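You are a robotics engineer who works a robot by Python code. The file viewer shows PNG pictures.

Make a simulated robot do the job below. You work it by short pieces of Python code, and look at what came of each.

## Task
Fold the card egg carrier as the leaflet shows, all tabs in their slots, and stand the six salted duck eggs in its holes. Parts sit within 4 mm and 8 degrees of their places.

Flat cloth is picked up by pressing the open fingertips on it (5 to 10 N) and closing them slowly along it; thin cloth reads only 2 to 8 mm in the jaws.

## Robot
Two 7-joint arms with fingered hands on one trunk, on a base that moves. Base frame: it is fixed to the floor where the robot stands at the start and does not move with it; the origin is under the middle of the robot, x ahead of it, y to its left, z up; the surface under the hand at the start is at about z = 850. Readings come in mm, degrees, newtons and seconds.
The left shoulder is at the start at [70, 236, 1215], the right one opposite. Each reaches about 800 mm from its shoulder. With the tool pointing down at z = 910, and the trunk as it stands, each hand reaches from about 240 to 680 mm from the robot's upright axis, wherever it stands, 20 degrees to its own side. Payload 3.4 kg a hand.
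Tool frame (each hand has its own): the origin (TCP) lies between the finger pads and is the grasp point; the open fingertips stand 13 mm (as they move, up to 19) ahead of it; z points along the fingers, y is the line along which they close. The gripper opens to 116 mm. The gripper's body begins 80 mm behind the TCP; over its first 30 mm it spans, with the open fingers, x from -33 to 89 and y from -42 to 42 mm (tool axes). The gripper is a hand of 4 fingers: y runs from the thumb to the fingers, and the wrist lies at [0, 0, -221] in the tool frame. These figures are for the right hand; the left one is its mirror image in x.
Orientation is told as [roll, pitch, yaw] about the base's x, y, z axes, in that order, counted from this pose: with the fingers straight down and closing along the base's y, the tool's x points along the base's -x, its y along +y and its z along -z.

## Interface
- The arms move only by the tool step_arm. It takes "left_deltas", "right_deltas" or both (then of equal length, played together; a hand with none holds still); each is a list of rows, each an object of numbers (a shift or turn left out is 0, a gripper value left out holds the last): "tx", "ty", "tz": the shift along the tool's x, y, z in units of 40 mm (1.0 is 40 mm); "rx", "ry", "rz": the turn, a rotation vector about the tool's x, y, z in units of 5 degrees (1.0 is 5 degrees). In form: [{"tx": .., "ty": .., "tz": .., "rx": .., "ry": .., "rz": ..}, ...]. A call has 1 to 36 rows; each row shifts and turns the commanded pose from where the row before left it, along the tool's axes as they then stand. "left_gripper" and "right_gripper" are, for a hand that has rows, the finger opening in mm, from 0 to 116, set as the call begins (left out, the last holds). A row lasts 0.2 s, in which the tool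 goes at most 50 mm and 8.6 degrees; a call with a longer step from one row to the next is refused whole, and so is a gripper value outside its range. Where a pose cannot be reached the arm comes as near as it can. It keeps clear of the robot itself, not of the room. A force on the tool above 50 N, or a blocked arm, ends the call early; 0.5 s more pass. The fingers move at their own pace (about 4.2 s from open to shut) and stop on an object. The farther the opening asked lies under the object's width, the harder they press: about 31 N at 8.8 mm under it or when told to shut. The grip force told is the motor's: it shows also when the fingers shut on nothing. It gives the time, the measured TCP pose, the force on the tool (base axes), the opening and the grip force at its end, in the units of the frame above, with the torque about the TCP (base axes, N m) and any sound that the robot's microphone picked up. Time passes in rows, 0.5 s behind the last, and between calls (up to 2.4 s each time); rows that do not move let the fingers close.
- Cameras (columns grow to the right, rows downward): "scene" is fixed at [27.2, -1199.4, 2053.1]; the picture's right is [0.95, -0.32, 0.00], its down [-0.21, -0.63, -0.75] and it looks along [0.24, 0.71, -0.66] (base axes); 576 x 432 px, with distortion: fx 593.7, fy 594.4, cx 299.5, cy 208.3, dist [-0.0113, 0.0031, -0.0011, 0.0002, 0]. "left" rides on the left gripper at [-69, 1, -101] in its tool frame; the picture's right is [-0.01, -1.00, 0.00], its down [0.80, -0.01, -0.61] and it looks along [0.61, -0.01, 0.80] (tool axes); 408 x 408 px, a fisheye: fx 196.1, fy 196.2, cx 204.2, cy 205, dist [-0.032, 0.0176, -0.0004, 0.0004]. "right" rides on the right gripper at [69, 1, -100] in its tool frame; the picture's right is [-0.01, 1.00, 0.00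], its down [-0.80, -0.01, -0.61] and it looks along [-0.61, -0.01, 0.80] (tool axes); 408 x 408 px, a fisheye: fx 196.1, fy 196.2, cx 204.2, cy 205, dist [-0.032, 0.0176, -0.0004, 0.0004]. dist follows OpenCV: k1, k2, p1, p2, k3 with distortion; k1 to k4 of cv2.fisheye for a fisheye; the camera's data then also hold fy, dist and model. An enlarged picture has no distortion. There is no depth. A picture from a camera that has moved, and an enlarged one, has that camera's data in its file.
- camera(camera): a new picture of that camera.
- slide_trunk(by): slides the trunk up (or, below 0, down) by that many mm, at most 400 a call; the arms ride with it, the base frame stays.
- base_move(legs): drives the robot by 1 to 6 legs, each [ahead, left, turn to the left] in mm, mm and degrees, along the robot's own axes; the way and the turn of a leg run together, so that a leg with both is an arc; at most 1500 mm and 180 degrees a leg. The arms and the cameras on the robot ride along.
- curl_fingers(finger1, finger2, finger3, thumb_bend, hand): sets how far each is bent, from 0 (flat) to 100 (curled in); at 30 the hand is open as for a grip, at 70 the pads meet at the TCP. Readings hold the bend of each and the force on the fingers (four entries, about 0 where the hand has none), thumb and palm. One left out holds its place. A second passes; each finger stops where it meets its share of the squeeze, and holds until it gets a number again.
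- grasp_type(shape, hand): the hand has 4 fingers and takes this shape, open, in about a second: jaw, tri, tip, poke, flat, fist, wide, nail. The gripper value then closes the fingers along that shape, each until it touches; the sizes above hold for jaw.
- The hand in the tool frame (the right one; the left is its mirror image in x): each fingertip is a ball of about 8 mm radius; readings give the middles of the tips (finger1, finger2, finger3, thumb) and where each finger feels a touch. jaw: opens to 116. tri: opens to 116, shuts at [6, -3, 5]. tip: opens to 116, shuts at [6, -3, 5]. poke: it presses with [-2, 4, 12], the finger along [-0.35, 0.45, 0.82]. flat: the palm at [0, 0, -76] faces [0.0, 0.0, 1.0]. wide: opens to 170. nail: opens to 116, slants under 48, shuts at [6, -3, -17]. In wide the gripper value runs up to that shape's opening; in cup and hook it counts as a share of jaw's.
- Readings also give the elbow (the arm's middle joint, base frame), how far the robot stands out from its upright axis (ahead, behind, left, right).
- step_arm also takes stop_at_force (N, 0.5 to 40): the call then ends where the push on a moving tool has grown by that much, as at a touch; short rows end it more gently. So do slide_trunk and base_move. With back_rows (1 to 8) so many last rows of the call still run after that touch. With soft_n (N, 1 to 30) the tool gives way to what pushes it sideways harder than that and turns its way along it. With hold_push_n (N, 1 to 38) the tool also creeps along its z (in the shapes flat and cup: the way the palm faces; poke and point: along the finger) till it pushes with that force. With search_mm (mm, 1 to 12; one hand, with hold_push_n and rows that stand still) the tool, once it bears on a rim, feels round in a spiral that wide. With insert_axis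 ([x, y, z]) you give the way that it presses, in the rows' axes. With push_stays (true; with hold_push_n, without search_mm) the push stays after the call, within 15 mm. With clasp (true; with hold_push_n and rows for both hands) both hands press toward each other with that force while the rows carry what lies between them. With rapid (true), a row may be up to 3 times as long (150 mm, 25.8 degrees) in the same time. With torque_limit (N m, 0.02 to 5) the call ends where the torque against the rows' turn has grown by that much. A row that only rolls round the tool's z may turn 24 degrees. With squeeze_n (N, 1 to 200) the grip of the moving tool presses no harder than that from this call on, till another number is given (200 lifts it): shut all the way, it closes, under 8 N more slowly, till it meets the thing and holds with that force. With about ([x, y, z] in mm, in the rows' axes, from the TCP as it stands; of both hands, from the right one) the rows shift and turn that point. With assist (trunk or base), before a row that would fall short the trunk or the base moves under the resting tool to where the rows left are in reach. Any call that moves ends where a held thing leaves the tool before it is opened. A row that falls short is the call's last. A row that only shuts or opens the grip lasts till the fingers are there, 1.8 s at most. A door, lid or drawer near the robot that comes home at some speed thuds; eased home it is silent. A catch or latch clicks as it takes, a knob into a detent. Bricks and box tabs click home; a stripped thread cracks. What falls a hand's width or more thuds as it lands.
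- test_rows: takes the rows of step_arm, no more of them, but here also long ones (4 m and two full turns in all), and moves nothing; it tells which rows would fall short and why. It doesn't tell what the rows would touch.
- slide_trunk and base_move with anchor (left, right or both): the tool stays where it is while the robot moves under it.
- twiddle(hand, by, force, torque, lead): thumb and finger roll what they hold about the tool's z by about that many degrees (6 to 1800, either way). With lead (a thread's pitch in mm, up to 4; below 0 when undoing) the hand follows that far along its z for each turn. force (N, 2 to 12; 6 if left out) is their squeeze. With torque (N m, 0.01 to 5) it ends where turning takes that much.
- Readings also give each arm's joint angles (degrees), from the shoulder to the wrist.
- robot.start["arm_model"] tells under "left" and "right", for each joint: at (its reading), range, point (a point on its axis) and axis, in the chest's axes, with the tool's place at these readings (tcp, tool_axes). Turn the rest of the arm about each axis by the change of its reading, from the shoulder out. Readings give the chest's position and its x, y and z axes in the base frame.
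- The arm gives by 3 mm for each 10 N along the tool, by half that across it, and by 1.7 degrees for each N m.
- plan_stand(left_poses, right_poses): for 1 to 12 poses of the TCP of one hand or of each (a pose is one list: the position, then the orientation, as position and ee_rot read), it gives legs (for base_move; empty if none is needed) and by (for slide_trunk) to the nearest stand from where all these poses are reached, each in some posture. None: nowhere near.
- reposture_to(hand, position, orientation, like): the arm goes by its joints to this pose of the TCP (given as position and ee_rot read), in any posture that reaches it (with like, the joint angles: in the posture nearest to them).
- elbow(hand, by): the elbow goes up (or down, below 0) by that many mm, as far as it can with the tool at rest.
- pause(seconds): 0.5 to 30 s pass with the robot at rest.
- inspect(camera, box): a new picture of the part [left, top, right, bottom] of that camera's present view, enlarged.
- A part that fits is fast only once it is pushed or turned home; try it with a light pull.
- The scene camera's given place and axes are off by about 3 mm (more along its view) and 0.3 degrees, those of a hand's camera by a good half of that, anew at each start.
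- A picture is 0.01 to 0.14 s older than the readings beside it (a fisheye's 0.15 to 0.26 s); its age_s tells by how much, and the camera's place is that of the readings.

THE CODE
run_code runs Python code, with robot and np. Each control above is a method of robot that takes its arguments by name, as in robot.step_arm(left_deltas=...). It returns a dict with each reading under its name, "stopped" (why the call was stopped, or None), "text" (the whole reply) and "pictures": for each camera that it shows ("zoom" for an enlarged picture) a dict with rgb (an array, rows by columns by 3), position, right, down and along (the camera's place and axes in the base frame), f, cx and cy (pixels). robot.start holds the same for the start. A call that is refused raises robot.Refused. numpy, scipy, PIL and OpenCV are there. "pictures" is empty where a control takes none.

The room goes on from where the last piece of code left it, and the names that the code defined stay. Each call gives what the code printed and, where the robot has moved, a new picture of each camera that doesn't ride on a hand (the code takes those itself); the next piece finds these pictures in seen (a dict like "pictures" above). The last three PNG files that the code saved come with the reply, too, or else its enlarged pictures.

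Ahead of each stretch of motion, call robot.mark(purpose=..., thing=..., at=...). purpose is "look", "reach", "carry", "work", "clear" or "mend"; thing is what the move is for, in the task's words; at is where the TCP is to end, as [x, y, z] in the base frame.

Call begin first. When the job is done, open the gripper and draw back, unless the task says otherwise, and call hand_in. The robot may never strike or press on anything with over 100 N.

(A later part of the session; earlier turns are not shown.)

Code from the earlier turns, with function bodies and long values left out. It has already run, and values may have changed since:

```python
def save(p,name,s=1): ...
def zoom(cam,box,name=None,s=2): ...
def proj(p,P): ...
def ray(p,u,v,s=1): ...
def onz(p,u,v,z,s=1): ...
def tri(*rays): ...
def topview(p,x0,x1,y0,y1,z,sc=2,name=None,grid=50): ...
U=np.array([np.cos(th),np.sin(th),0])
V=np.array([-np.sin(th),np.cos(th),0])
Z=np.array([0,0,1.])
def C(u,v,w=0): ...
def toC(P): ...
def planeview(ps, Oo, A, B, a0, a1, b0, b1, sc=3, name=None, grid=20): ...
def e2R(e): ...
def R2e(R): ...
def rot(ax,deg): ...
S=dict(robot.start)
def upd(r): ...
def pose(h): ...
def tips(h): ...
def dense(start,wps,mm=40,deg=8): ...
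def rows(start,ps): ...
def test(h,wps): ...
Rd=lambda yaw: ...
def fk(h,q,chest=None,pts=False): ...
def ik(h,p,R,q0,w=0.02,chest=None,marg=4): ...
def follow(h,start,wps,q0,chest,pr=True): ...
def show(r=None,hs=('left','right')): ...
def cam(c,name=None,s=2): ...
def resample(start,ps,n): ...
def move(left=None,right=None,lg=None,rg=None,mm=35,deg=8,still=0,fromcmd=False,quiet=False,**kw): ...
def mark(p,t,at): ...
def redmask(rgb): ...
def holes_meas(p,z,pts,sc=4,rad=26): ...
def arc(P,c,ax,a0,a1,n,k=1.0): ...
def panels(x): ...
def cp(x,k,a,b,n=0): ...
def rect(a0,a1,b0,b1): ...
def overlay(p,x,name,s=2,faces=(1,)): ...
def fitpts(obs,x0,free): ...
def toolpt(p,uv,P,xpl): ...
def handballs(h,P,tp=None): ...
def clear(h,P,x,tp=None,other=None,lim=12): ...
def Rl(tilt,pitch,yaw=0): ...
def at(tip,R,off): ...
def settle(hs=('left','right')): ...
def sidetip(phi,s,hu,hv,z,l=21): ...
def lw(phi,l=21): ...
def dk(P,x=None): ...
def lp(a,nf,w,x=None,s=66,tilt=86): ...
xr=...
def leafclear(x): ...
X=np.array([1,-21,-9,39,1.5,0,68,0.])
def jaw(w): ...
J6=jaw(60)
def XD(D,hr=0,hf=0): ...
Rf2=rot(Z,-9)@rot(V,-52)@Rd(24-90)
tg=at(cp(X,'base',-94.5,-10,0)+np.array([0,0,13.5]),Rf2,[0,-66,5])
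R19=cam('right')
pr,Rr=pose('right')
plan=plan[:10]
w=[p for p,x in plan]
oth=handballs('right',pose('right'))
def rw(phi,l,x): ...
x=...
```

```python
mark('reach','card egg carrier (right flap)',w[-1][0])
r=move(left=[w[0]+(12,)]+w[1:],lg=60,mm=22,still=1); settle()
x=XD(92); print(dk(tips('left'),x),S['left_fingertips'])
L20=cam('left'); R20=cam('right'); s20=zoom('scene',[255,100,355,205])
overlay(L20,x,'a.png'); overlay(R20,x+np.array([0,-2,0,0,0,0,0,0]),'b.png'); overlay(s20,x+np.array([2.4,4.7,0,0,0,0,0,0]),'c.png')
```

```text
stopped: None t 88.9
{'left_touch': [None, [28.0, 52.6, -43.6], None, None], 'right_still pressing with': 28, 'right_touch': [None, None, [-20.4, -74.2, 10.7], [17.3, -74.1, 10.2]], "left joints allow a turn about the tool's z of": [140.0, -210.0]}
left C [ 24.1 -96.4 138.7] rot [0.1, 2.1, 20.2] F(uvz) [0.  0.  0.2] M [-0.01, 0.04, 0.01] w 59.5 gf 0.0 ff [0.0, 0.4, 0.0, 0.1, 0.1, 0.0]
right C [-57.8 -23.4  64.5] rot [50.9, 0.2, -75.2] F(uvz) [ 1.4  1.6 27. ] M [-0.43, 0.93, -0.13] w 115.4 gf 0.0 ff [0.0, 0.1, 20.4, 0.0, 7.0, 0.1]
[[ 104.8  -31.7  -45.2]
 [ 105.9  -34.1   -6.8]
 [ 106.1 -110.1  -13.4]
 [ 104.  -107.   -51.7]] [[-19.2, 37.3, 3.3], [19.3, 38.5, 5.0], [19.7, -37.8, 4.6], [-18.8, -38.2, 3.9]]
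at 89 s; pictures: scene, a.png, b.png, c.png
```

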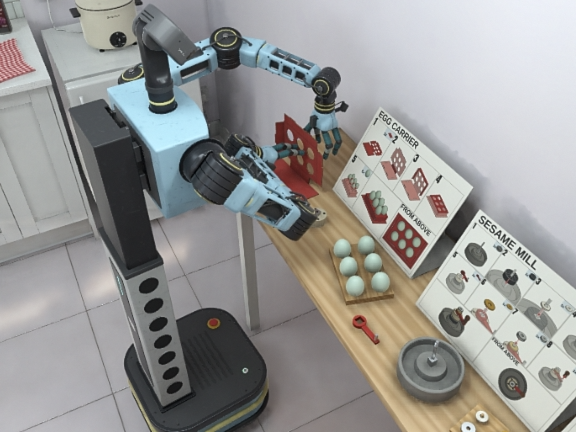

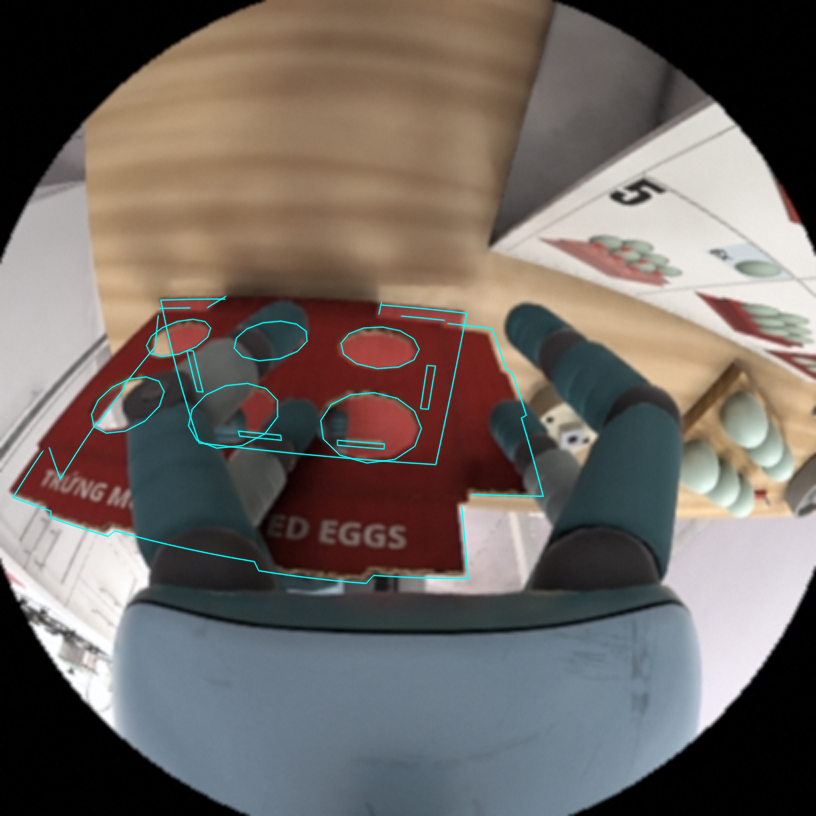

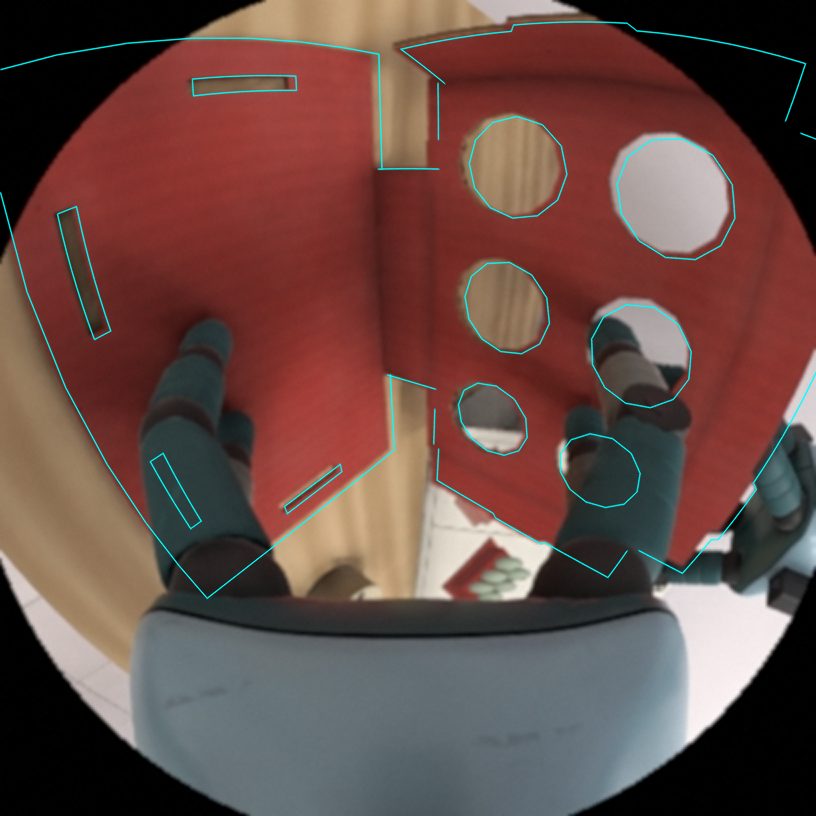

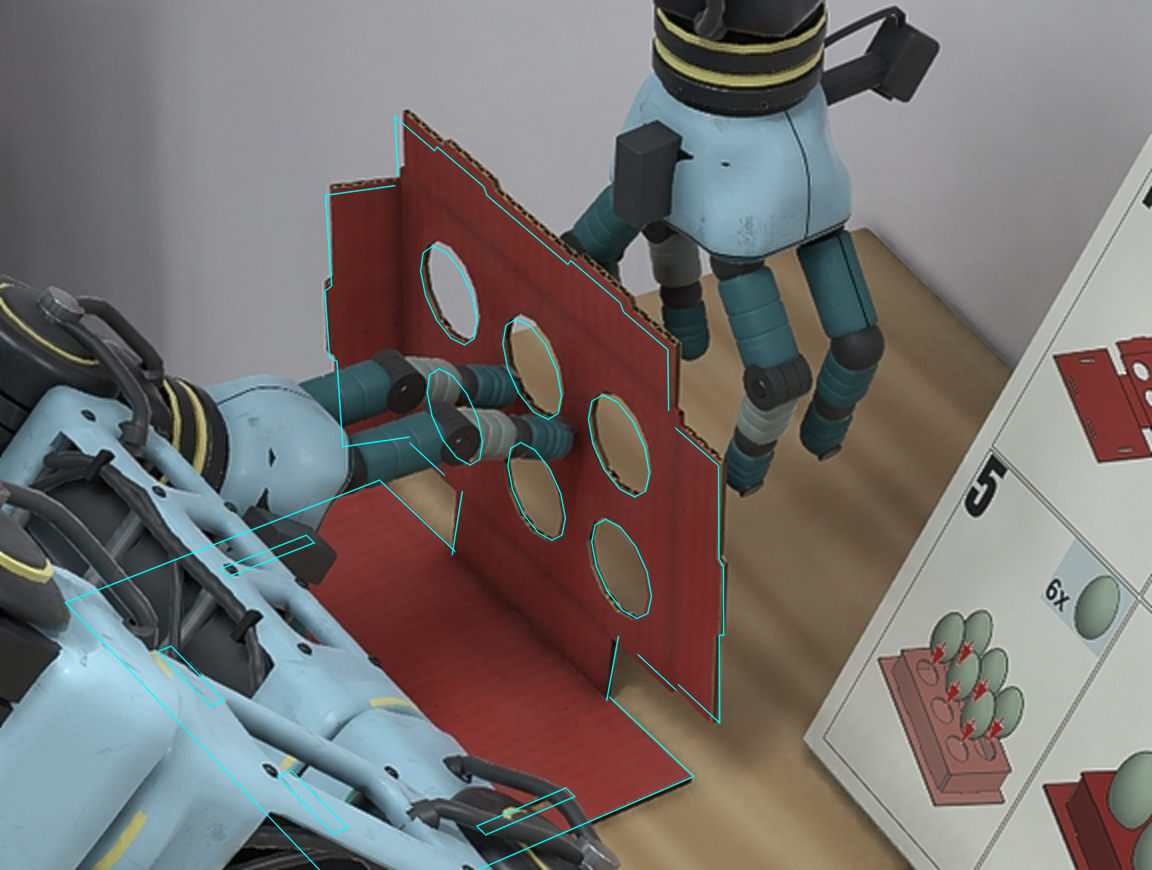

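```python
def rw(phi,l,x):
    x=x.copy(); x[7]=phi; f=min(phi,125)/125
    return at(cp(x,'right',l,98-64,-9.4),Rl(-4*f,6*f,-13-45*np.sin(np.radians(min(phi,90)))),J6[2]),x
w=[rw(ph,l,XD(95))[0] for ph,l in ((0,23),(10,23),(20,22.5),(30,22),(45,21),(60,21),(75,21),(90,21),(103,21),(116,21),(128,21))]
mark('work','card egg carrier (fold the right flap)',w[-1][0])
r=move(left=w,mm=8,deg=5,still=2); settle()
x=XD(94,120); print(dk(tips('left'),x),dk(tips('right'),x)[:2])
L20=cam('left'); R20=cam('right'); s20=zoom('scene',[255,100,355,205])
overlay(L20,x,'a.png'); overlay(R20,x+np.array([0,-2,0,0,0,0,0,0]),'b.png'); overlay(s20,x+np.array([2.4,4.7,0,0,0,0,0,0]),'c.png')
```

```text
stopped: None t 93.3
{'left_mean force': [1.8, -3.83, 0.7], 'left_touch': [None, None, [21.0, -32.2, 4.6], None], 'right_mean force': [-0.34, 2.37, 26.95], 'right_still pressing with': 28, 'right_touch': [None, None, [-20.5, -72.5, 10.0], [17.5, -75.2, 8.0]], "left joints allow a turn about the tool's z of": [100.0, -260.0]}
left C [   5.  -102.   133.5] rot [4.0, -5.8, -33.9] F(uvz) [-1.6 -4.2  1.8] M [-0.01, 0.0, 0.17] w 59.5 gf 0.0 ff [0.0, 0.0, 3.5, 0.0, 0.0, 0.1]
right C [-58.1 -24.4  65.1] rot [50.8, 0.2, -75.3] F(uvz) [-0.9  3.  28.8] M [-0.44, 1.07, -0.23] w 113.1 gf 0.1 ff [0.1, 0.0, 23.2, 0.0, 4.7, 0.1]
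[[ 101.9  -67.1  -60.1]
 [  99.3  -38.5  -35.2]
 [  96.7  -89.1   22.5]
 [ 100.1 -116.7   -3.2]] [[ 84.    5.6  13.6]
 [ 83.5 -33.9  11.6]]
at 94 s; pictures: scene, a.png, b.png, c.png
```

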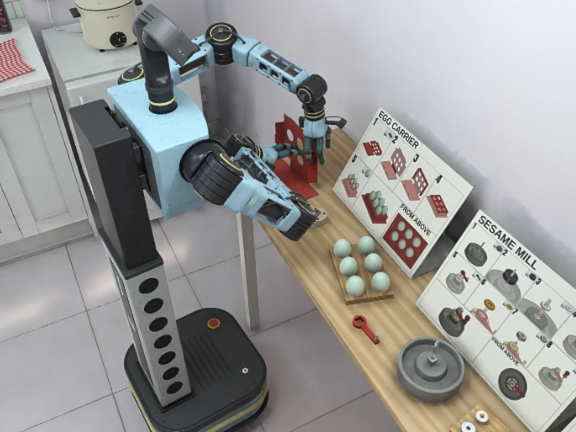

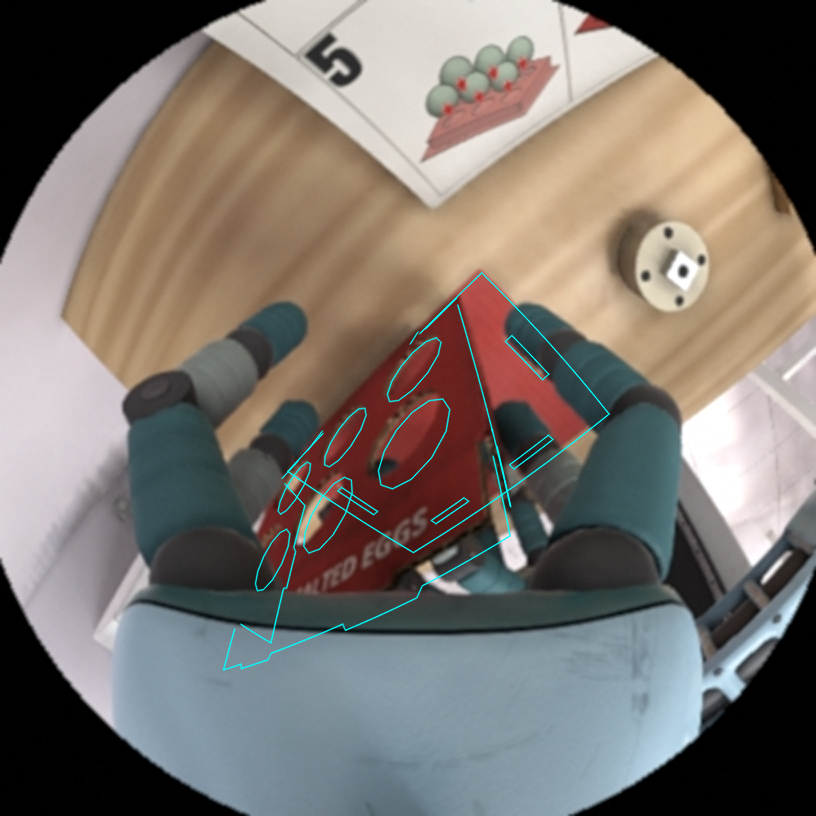

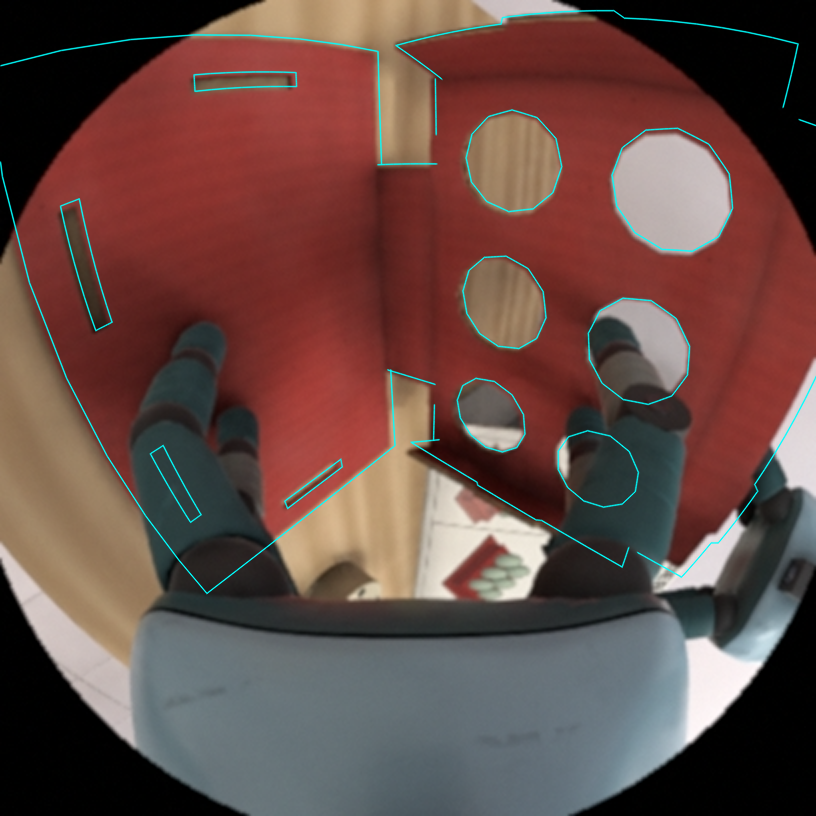

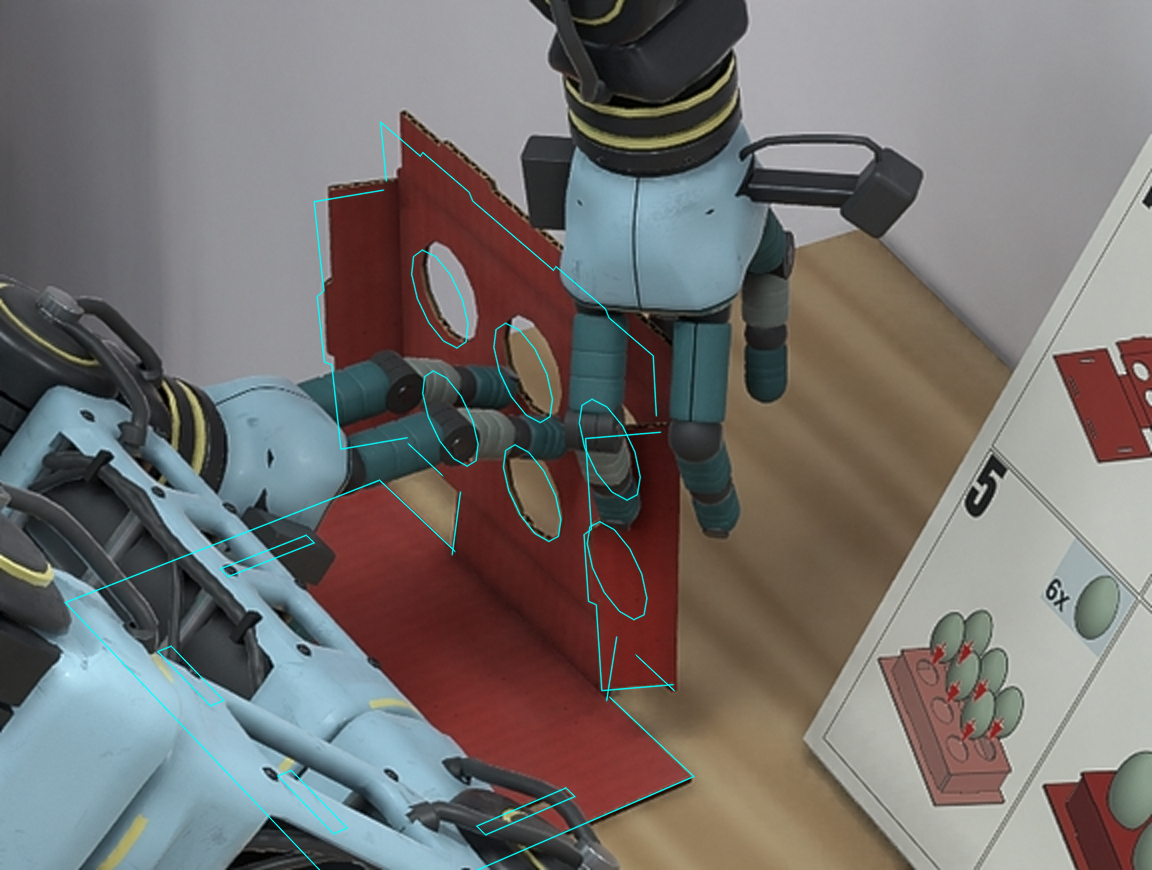

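```python
def fw(phi,l,x,pitch):
    x=x.copy(); x[5]=phi
    return at(cp(x,'front',l,-12,-9.4),Rl(0,pitch,-9),[19,0,5]),x
x=XD(84,56)
w=[rw(95,19,XD(92))[0],at(cp(XD(88),'deck',104,-125,2),Rl(0,0,-40),J6[2]),at(cp(x,'deck',124,-112,-14),Rl(0,-6,-9),J6[2]),fw(0,23,x,-8)[0]]
p0=pose('left')
for Q in dense(p0,w,12): print('   ',clear('left',Q,x,J6,None,9))
mark('reach','card egg carrier (front flap)',w[-1][0])
r=move(left=w,mm=16,still=0)
r=upd(robot.curl_fingers(hand='right',finger1=11,finger2=11)); settle(); show(r)
print(S['right_fingertips'],dk(tips('right'),XD(93))[:2],dk(tips('left'),x))
L21=cam('left'); R21=cam('right'); s21=zoom('scene',[255,100,355,205])
overlay(L21,x,'a.png'); overlay(R21,x+np.array([0,-2,0,0,0,0,0,0]),'b.png'); overlay(s21,x+np.array([2.4,4.7,0,0,0,0,0,0]),'c.png')
```

```text
deck:f2_d0.0 7.5 front:f2_p -2.4 right:f4_d0.3 5.8
    front:f2_p 1.3 right:f3_d0.0 5.0
    front:f2_p 5.7 right:f3_d0.0 -6.3
    right:f3_d0.1 -1.0
    
    
    
    deck:f2_d0.2 7.6 front:f2_d0.8 6.8
    deck:f2_d0.1 4.4 front:f2_d0.8 2.8
    deck:f2_d0.0 3.8 front:f2_d0.7 2.4 right:f3_d0.0 6.6
    deck:f2_d0.0 3.9 front:f2_d0.6 2.0 right:f3_d0.0 5.8
    deck:f2_d0.0 5.3 front:f2_d0.5 1.5
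    deck:f3_d0.0 7.8 front:f3_d0.4 1.0
    front:f3_d0.3 0.4
    front:f2_d0.2 -0.2
stopped: None t 96.8
{'right_still pressing with': 28, 'right_touch': [None, None, [-17.8, -73.4, 10.2], [19.5, -74.2, 9.8]], "left joints allow a turn about the tool's z of": [130.0, -230.0]}
left C [ 52.1 -43.  181.6] rot [-0.1, 7.5, 14.9] F(uvz) [-0.1  0.   0.4] M [0.01, -0.02, 0.05] w 59.1 gf 0.0 ff [0.0, 0.2, 0.2, 0.0, 0.0, 0.1]
right C [-61.5 -23.2  64.4] rot [50.1, -0.1, -75.3] F(uvz) [-4.5  3.  26.9] M [-0.57, 1.24, -0.17] w 114.6 gf 0.1 ff [0.0, 0.0, 23.6, 0.1, 2.9, 0.1]
stopped: None t 97.7
{'left_mean force': [0.37, -0.12, -0.09], 'right_mean force': [-4.62, 0.82, 26.28], 'right_touch': [None, None, [-18.3, -74.4, 10.2], [20.3, -74.2, 10.4]]}
left C [ 51.2 -43.1 181. ] rot [-0.1, 7.8, 15.05] F(uvz) [ 0.8 -0.1 -0.9] M [0.02, 0.0, 0.0] w 59.1 gf 0.0 ff [0.0, 0.2, 0.3, 0.0, 0.0, 0.1]
right C [-61.3 -23.   62.3] rot [50.37, -0.24, -75.26] F(uvz) [-3.2  1.7 27.5] M [-0.56, 1.24, -0.18] w 134.4 gf 13.5 ff [0.0, 0.1, 23.6, 0.0, 3.0, 0.0]
[[19.3, 83.1, -4.2], [-18.8, 82.9, -3.7], [-19.0, -65.9, 3.8], [19.4, -66.0, 4.4]] [[100.4   7.7  10.8]
 [100.1 -30.4  10.7]] [[152.5  23.4 -47.5]
 [153.1  23.5  -9.5]
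 [152.  -51.9  -8.9]
 [152.  -52.1 -47.1]]
at 98 s; pictures: scene, a.png, b.png, c.png
```

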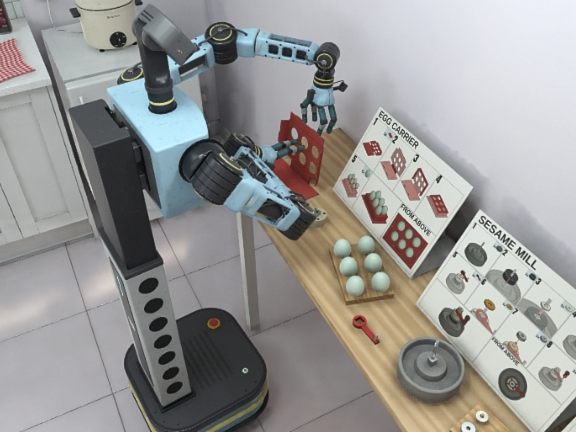

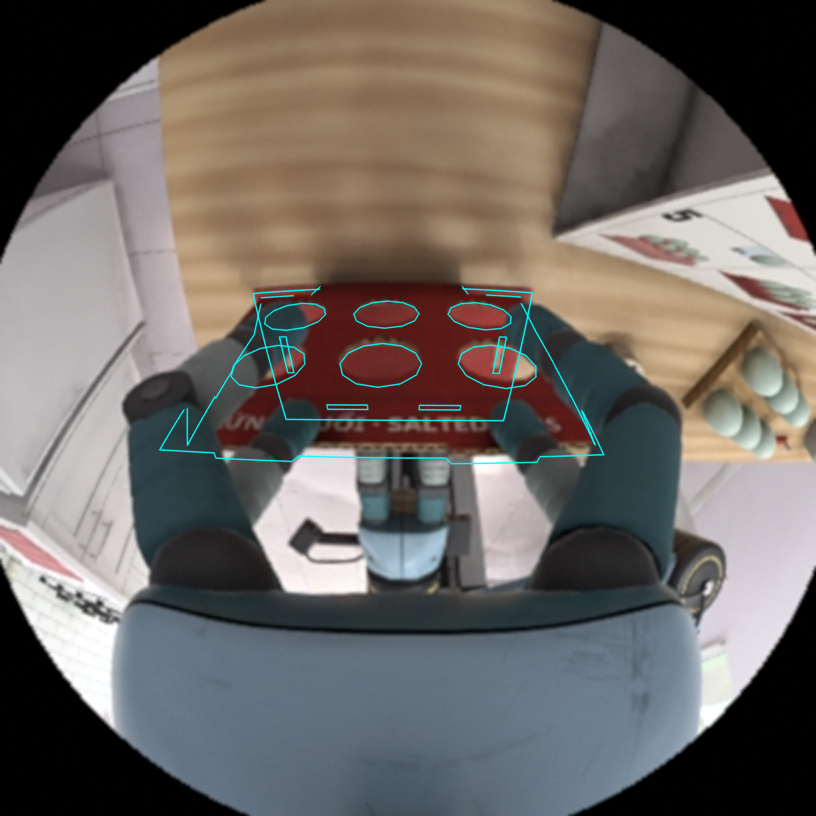

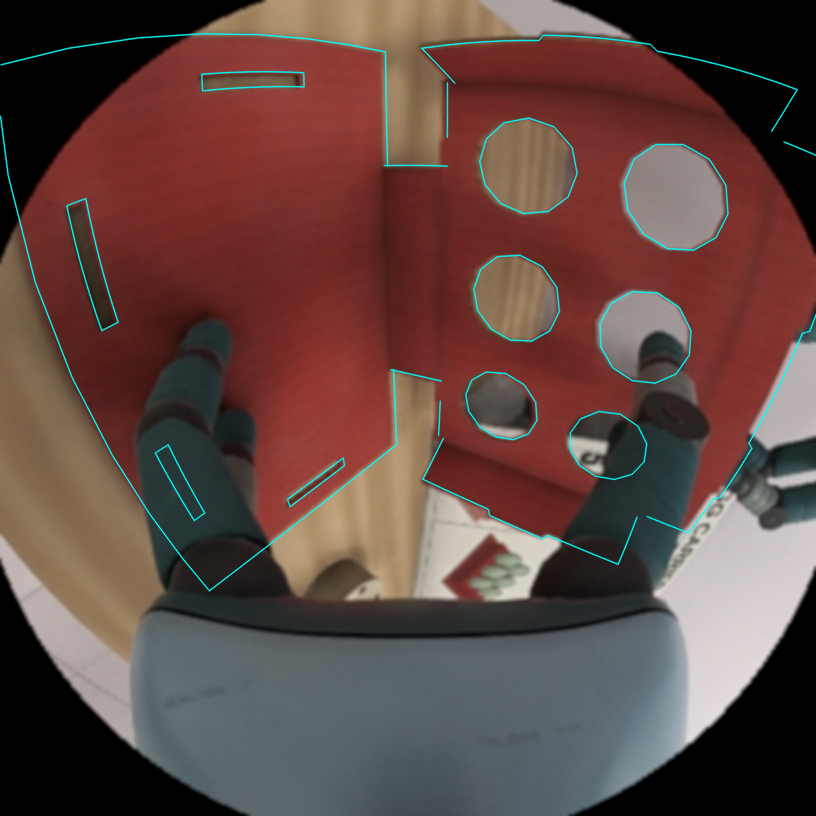

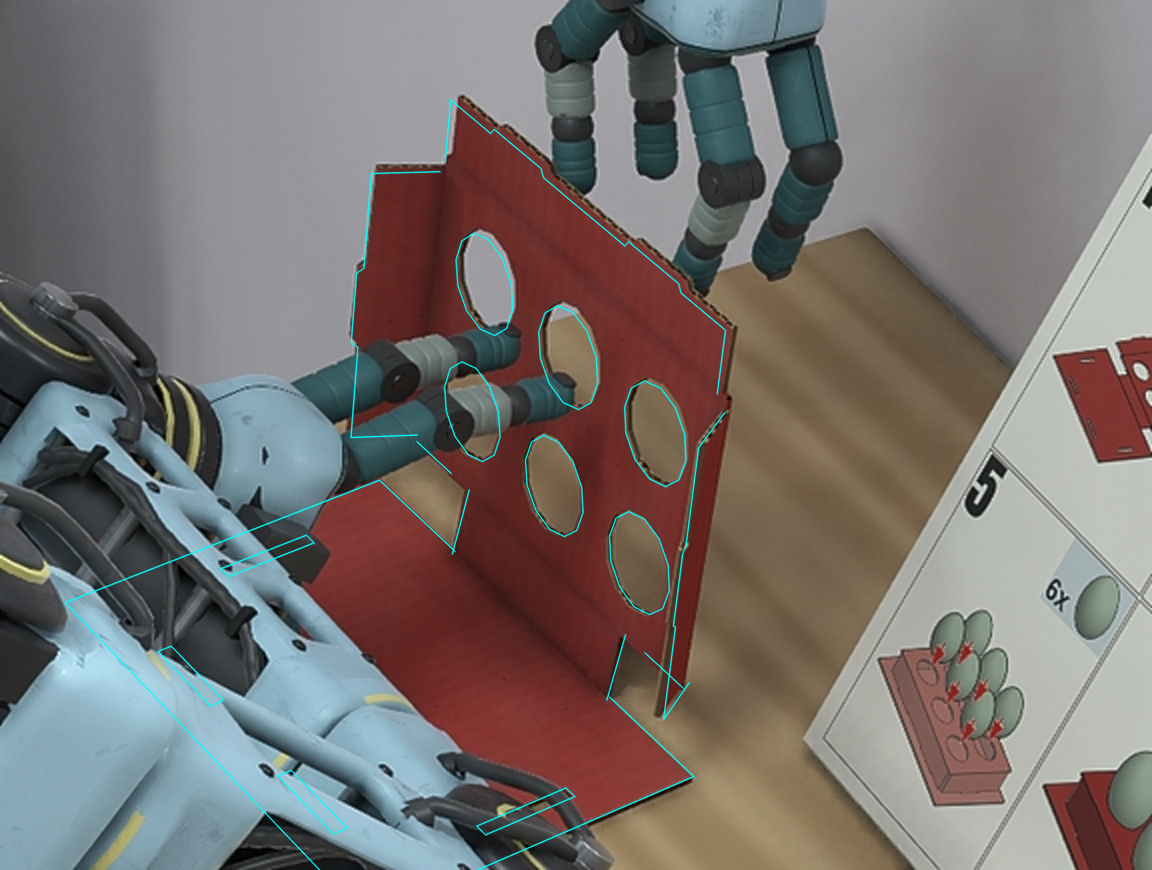

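```python
r=upd(robot.curl_fingers(hand='right',finger1=0,finger2=0)); settle()
x=X.copy(); x[3]=76;x[4]=20;x[7]=57
print(S['right_fingertips'],dk(tips('right'),x)[:2])
w=[fw(ph,l,x,-2+ph*0.3)[0] for ph,l in ((0,23),(12,23.5),(24,24),(36,24),(48,24),(60,24),(72,24),(84,24))]
mark('work','card egg carrier (fold the front flap)',w[-1][0])
r=move(left=w,mm=8,deg=5,still=2); settle()
x[5]=78; print(dk(tips('left'),x),dk(tips('right'),x)[:2])
L21=cam('left'); R21=cam('right'); s21=zoom('scene',[255,100,355,205])
overlay(L21,x,'a.png'); overlay(R21,x+np.array([0,-2,0,0,0,0,0,0]),'b.png'); overlay(s21,x+np.array([2.4,4.7,0,0,0,0,0,0]),'c.png')
```

```text
[[18.0, 92.1, -11.7], [-18.9, 90.8, -11.3], [-19.0, -65.9, 3.8], [19.4, -66.0, 4.4]] [[113.3   6.4   6.8]
 [112.3 -30.5   7.6]]
stopped: None t 102.1
{'left_mean force': [3.39, 0.28, 7.19], 'left_touch': [None, [22.7, 43.5, 12.3], [22.1, -40.7, 12.6], None], 'right_mean force': [-8.92, -0.96, 23.38], 'right_touch': [[19.0, 99.8, -7.4], None, [-18.0, -73.9, 10.1], [19.8, -73.3, 11.3]], "left joints allow a turn about the tool's z of": [170.0, -170.0]}
left C [-16.5 -27.9 179.5] rot [0.0, -23.4, 15.0] F(uvz) [ 2.3 -0.3  6.4] M [0.09, 0.07, -0.06] w 59.3 gf 0.0 ff [0.1, 4.7, 2.1, 0.0, 0.0, 0.0]
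right C [-62.6 -22.   64.7] rot [51.1, -0.2, -75.2] F(uvz) [-5.8  2.4 24.9] M [-0.37, 0.73, -0.04] w 142.8 gf 13.6 ff [3.1, 0.1, 19.9, 0.0, 3.9, 0.0]
[[154.3  27.8 -10.6]
 [141.8  30.6  24.9]
 [142.7 -46.1  26.3]
 [153.6 -47.7 -10.4]] [[112.6   8.    8. ]
 [114.4 -29.    9. ]]
at 102 s; pictures: scene, a.png, b.png, c.png
```

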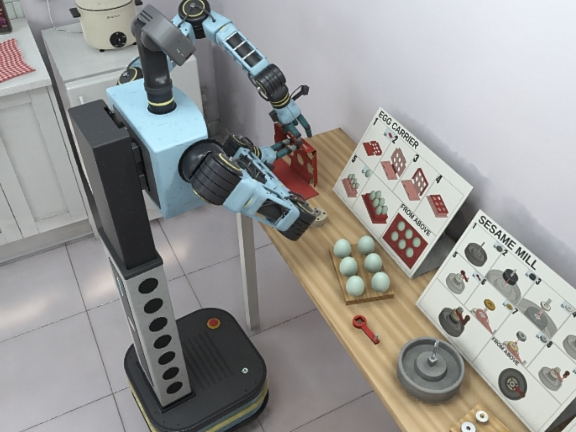

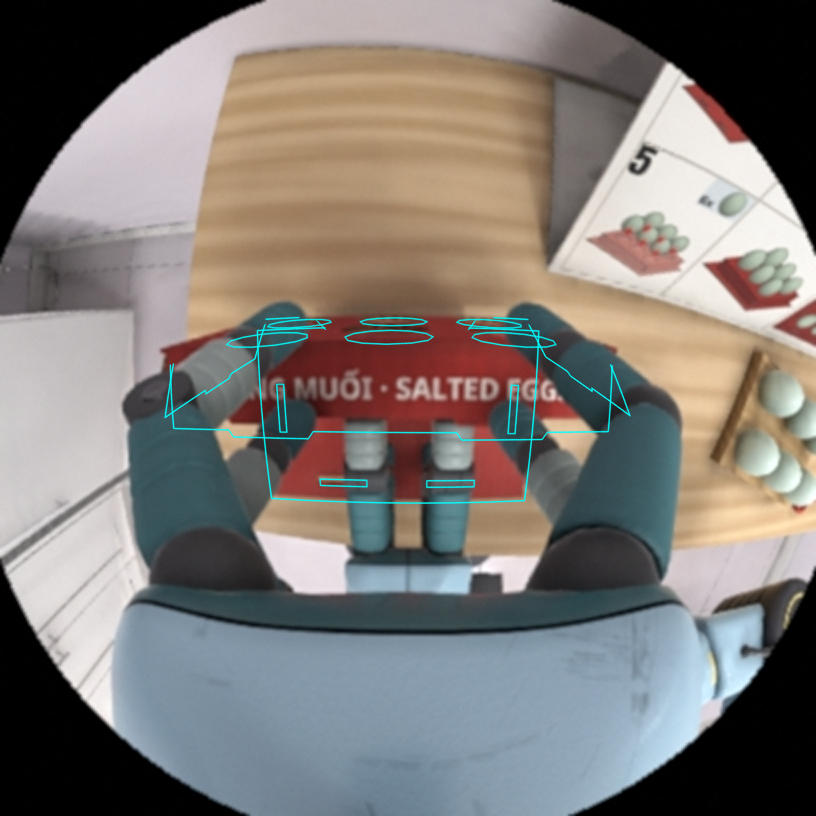

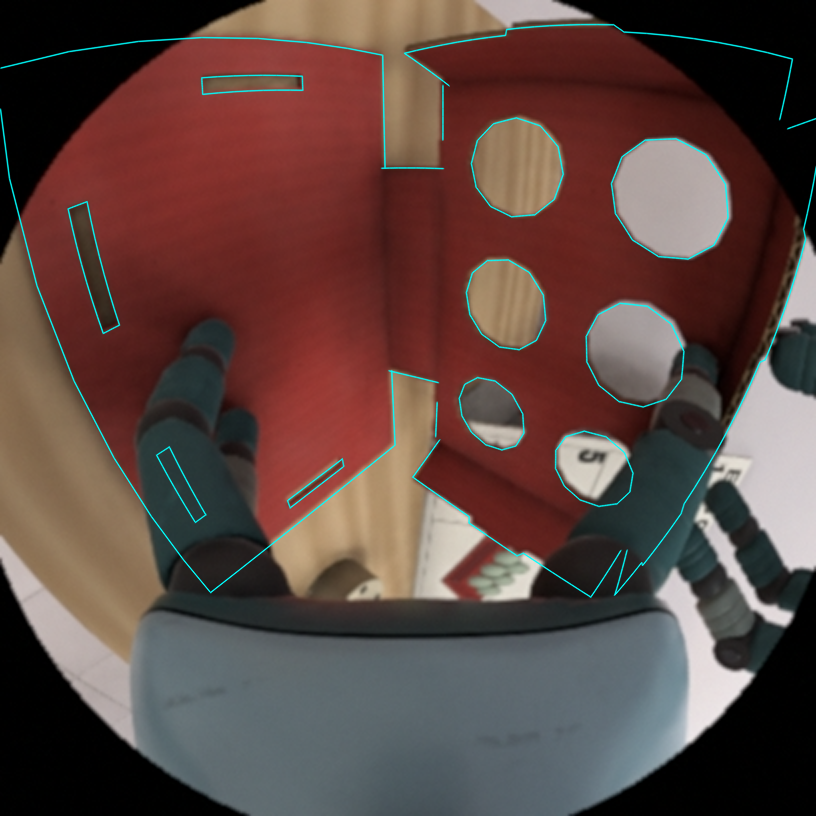

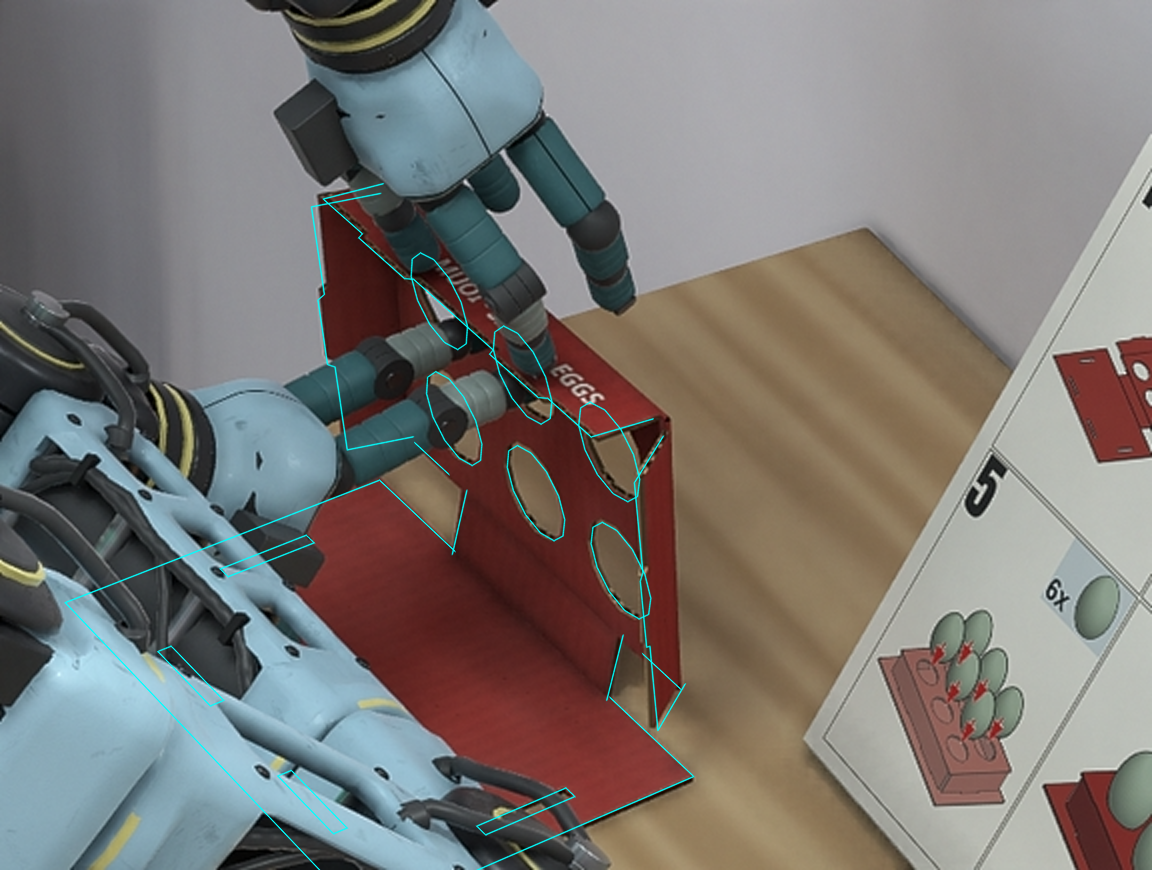

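```python
x[5]=0
def fw(phi,l,x,pitch,vv=-9):
    x=x.copy(); x[5]=phi
    return at(cp(x,'front',l,vv,-9.4),Rl(0,pitch,-9),[19,0,5]),x
w=[fw(ph,l,x,p)[0] for ph,l,p in ((82,26,16),(85,24,9),(88,22.5,2),(91,21,-5),(93,20,-10))]
r=move(left=w,mm=8,deg=8,still=1); settle()
print(dk(tips('left'),x))
r=upd(robot.curl_fingers(hand='right',finger1=68,finger2=68)); settle(); show(r)
x[5]=88; print(dk(tips('left'),x))
L21=cam('left'); R21=cam('right'); s21=zoom('scene',[255,100,355,205])
overlay(L21,x,'a.png'); overlay(R21,x+np.array([0,-2,0,0,0,0,0,0]),'b.png'); overlay(s21,x+np.array([2.4,4.7,0,0,0,0,0,0]),'c.png')
```

```text
stopped: None t 104.0
{'left_touch': [None, [14.1, 42.2, 13.2], [13.0, -41.4, 13.3], None], 'right_touch': [None, [-18.0, 99.4, -7.0], [-17.9, -72.8, 10.0], [19.4, -73.3, 9.9]], "left joints allow a turn about the tool's z of": [140.0, -220.0]}
left C [ -8.  -28.8 167.3] rot [0.0, 10.0, 15.0] F(uvz) [1.7 0.3 9. ] M [-0.05, 0.13, -0.02] w 59.1 gf 0.1 ff [0.1, 3.8, 5.1, 0.0, 0.0, 0.1]
right C [-62.1 -22.2  64.5] rot [50.9, -0.1, -75.3] F(uvz) [-5.9  2.1 25.6] M [-0.42, 0.92, -0.09] w 141.8 gf 13.6 ff [0.2, 1.9, 20.3, 0.0, 4.9, 0.0]
[[131.5  28.5 -16.6]
 [141.   28.7  20.1]
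 [141.6 -46.5  20.3]
 [131.  -47.  -16. ]]
stopped: None t 104.9
{'left_mean force': [0.25, 0.98, 9.02], 'left_touch': [None, [13.8, 43.1, 13.8], [14.0, -42.1, 13.5], None], 'right_mean force': [-5.09, 0.05, 24.86], 'right_touch': [None, None, [-18.1, -72.9, 9.8], [18.6, -72.7, 9.7]]}
left C [ -9.  -28.2 167.6] rot [-0.08, 10.23, 15.01] F(uvz) [-0.7  1.4  8.9] M [-0.06, 0.15, -0.04] w 59.8 gf 0.1 ff [0.0, 4.0, 4.9, 0.0, 0.0, 0.0]
right C [-60.3 -22.3  61.9] rot [50.65, -0.22, -75.24] F(uvz) [-3.6  1.4 25.2] M [-0.49, 1.08, -0.08] w 124.2 gf 12.9 ff [0.0, 0.2, 20.2, 0.0, 4.8, 0.1]
[[131.2  28.6 -16.1]
 [140.3  28.9  20.7]
 [139.9 -46.2  20.2]
 [130.9 -46.9 -15.6]]
at 105 s; pictures: scene, a.png, b.png, c.png
```

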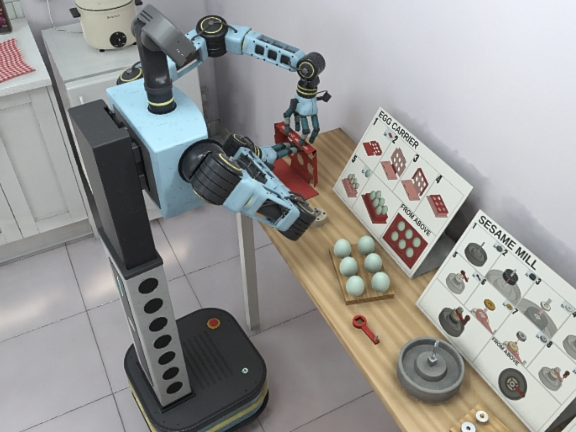

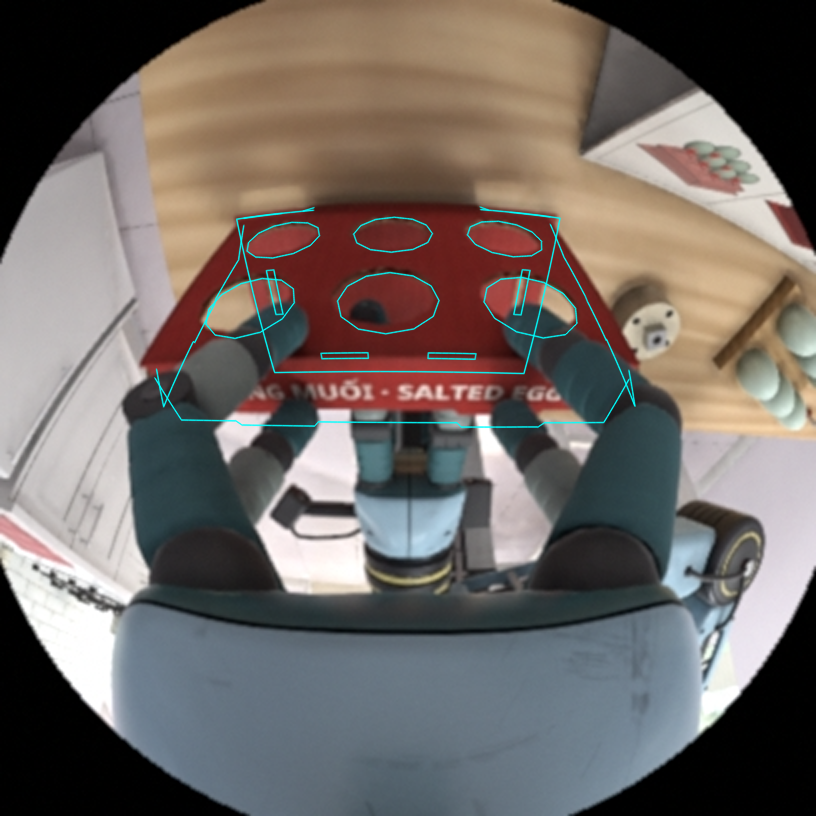

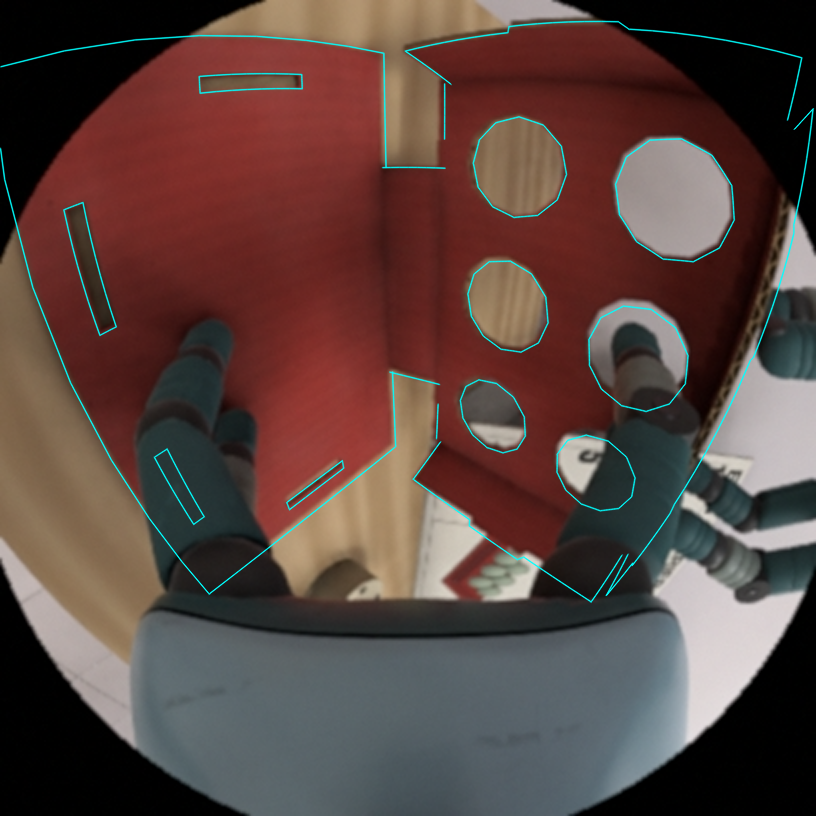

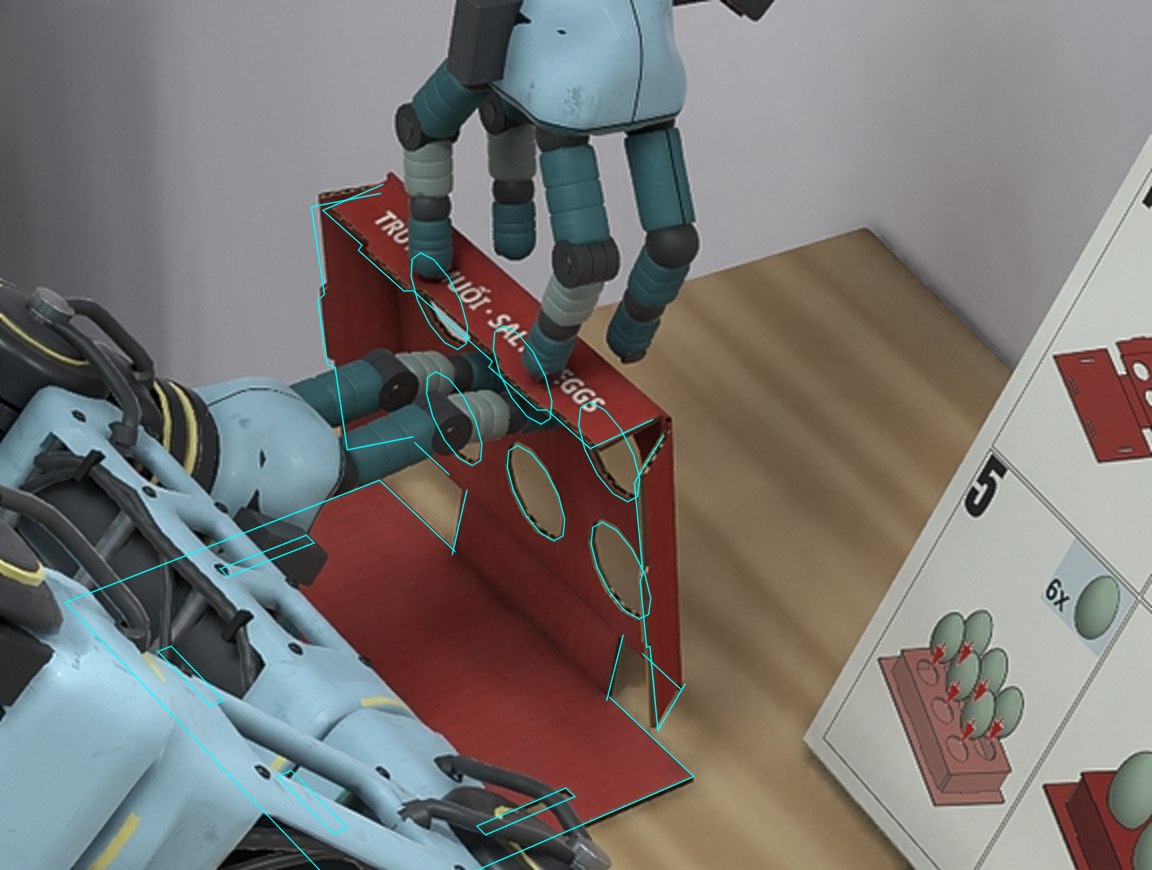

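```python
x[5]=0
w=[fw(ph,l,x,p)[0] for ph,l,p in ((97,20,-10),(102,19.5,-11),(107,19,-12),(112,18.5,-12),(117,18,-13),(123,17.5,-13))]
r=move(left=w,mm=8,deg=8,still=2,fromcmd=True); settle()
print(dk(tips('left'),x),toC(tips('right'))[:2])
x[5]=108
L21=cam('left'); R21=cam('right'); s21=zoom('scene',[255,100,355,205])
overlay(L21,x,'a.png'); overlay(R21,x+np.array([0,-2,0,0,0,0,0,0]),'b.png'); overlay(s21,x+np.array([2.4,4.7,0,0,0,0,0,0]),'c.png')
```

```text
stopped: None t 106.8
{'left_mean force': [-0.59, 0.67, 6.91], 'left_touch': [None, [14.3, 41.2, 13.5], [13.7, -41.9, 12.8], None], 'right_mean force': [-3.62, -0.07, 25.16], 'right_touch': [None, None, [-18.2, -73.4, 9.6], [18.6, -73.4, 10.2]], "left joints allow a turn about the tool's z of": [140.0, -220.0]}
left C [ -7.4 -29.2 154.7] rot [-0.1, 12.9, 14.9] F(uvz) [-0.3  0.   6.8] M [0.02, 0.1, -0.02] w 59.2 gf 0.2 ff [0.2, 3.3, 2.8, 0.0, 0.2, 0.1]
right C [-60.1 -23.9  64.7] rot [50.5, -0.1, -75.3] F(uvz) [-3.7  2.2 25.4] M [-0.49, 1.07, -0.1] w 124.4 gf 12.5 ff [0.1, 0.0, 20.3, 0.0, 4.8, 0.0]
[[117.7  29.6 -15.9]
 [130.7  29.1  20.4]
 [128.8 -46.3  19.4]
 [117.9 -47.  -15.9]] [[-11.1 -12.1 119.2]
 [-16.9 -50.2 123.5]]
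at 107 s; pictures: scene, a.png, b.png, c.png
```

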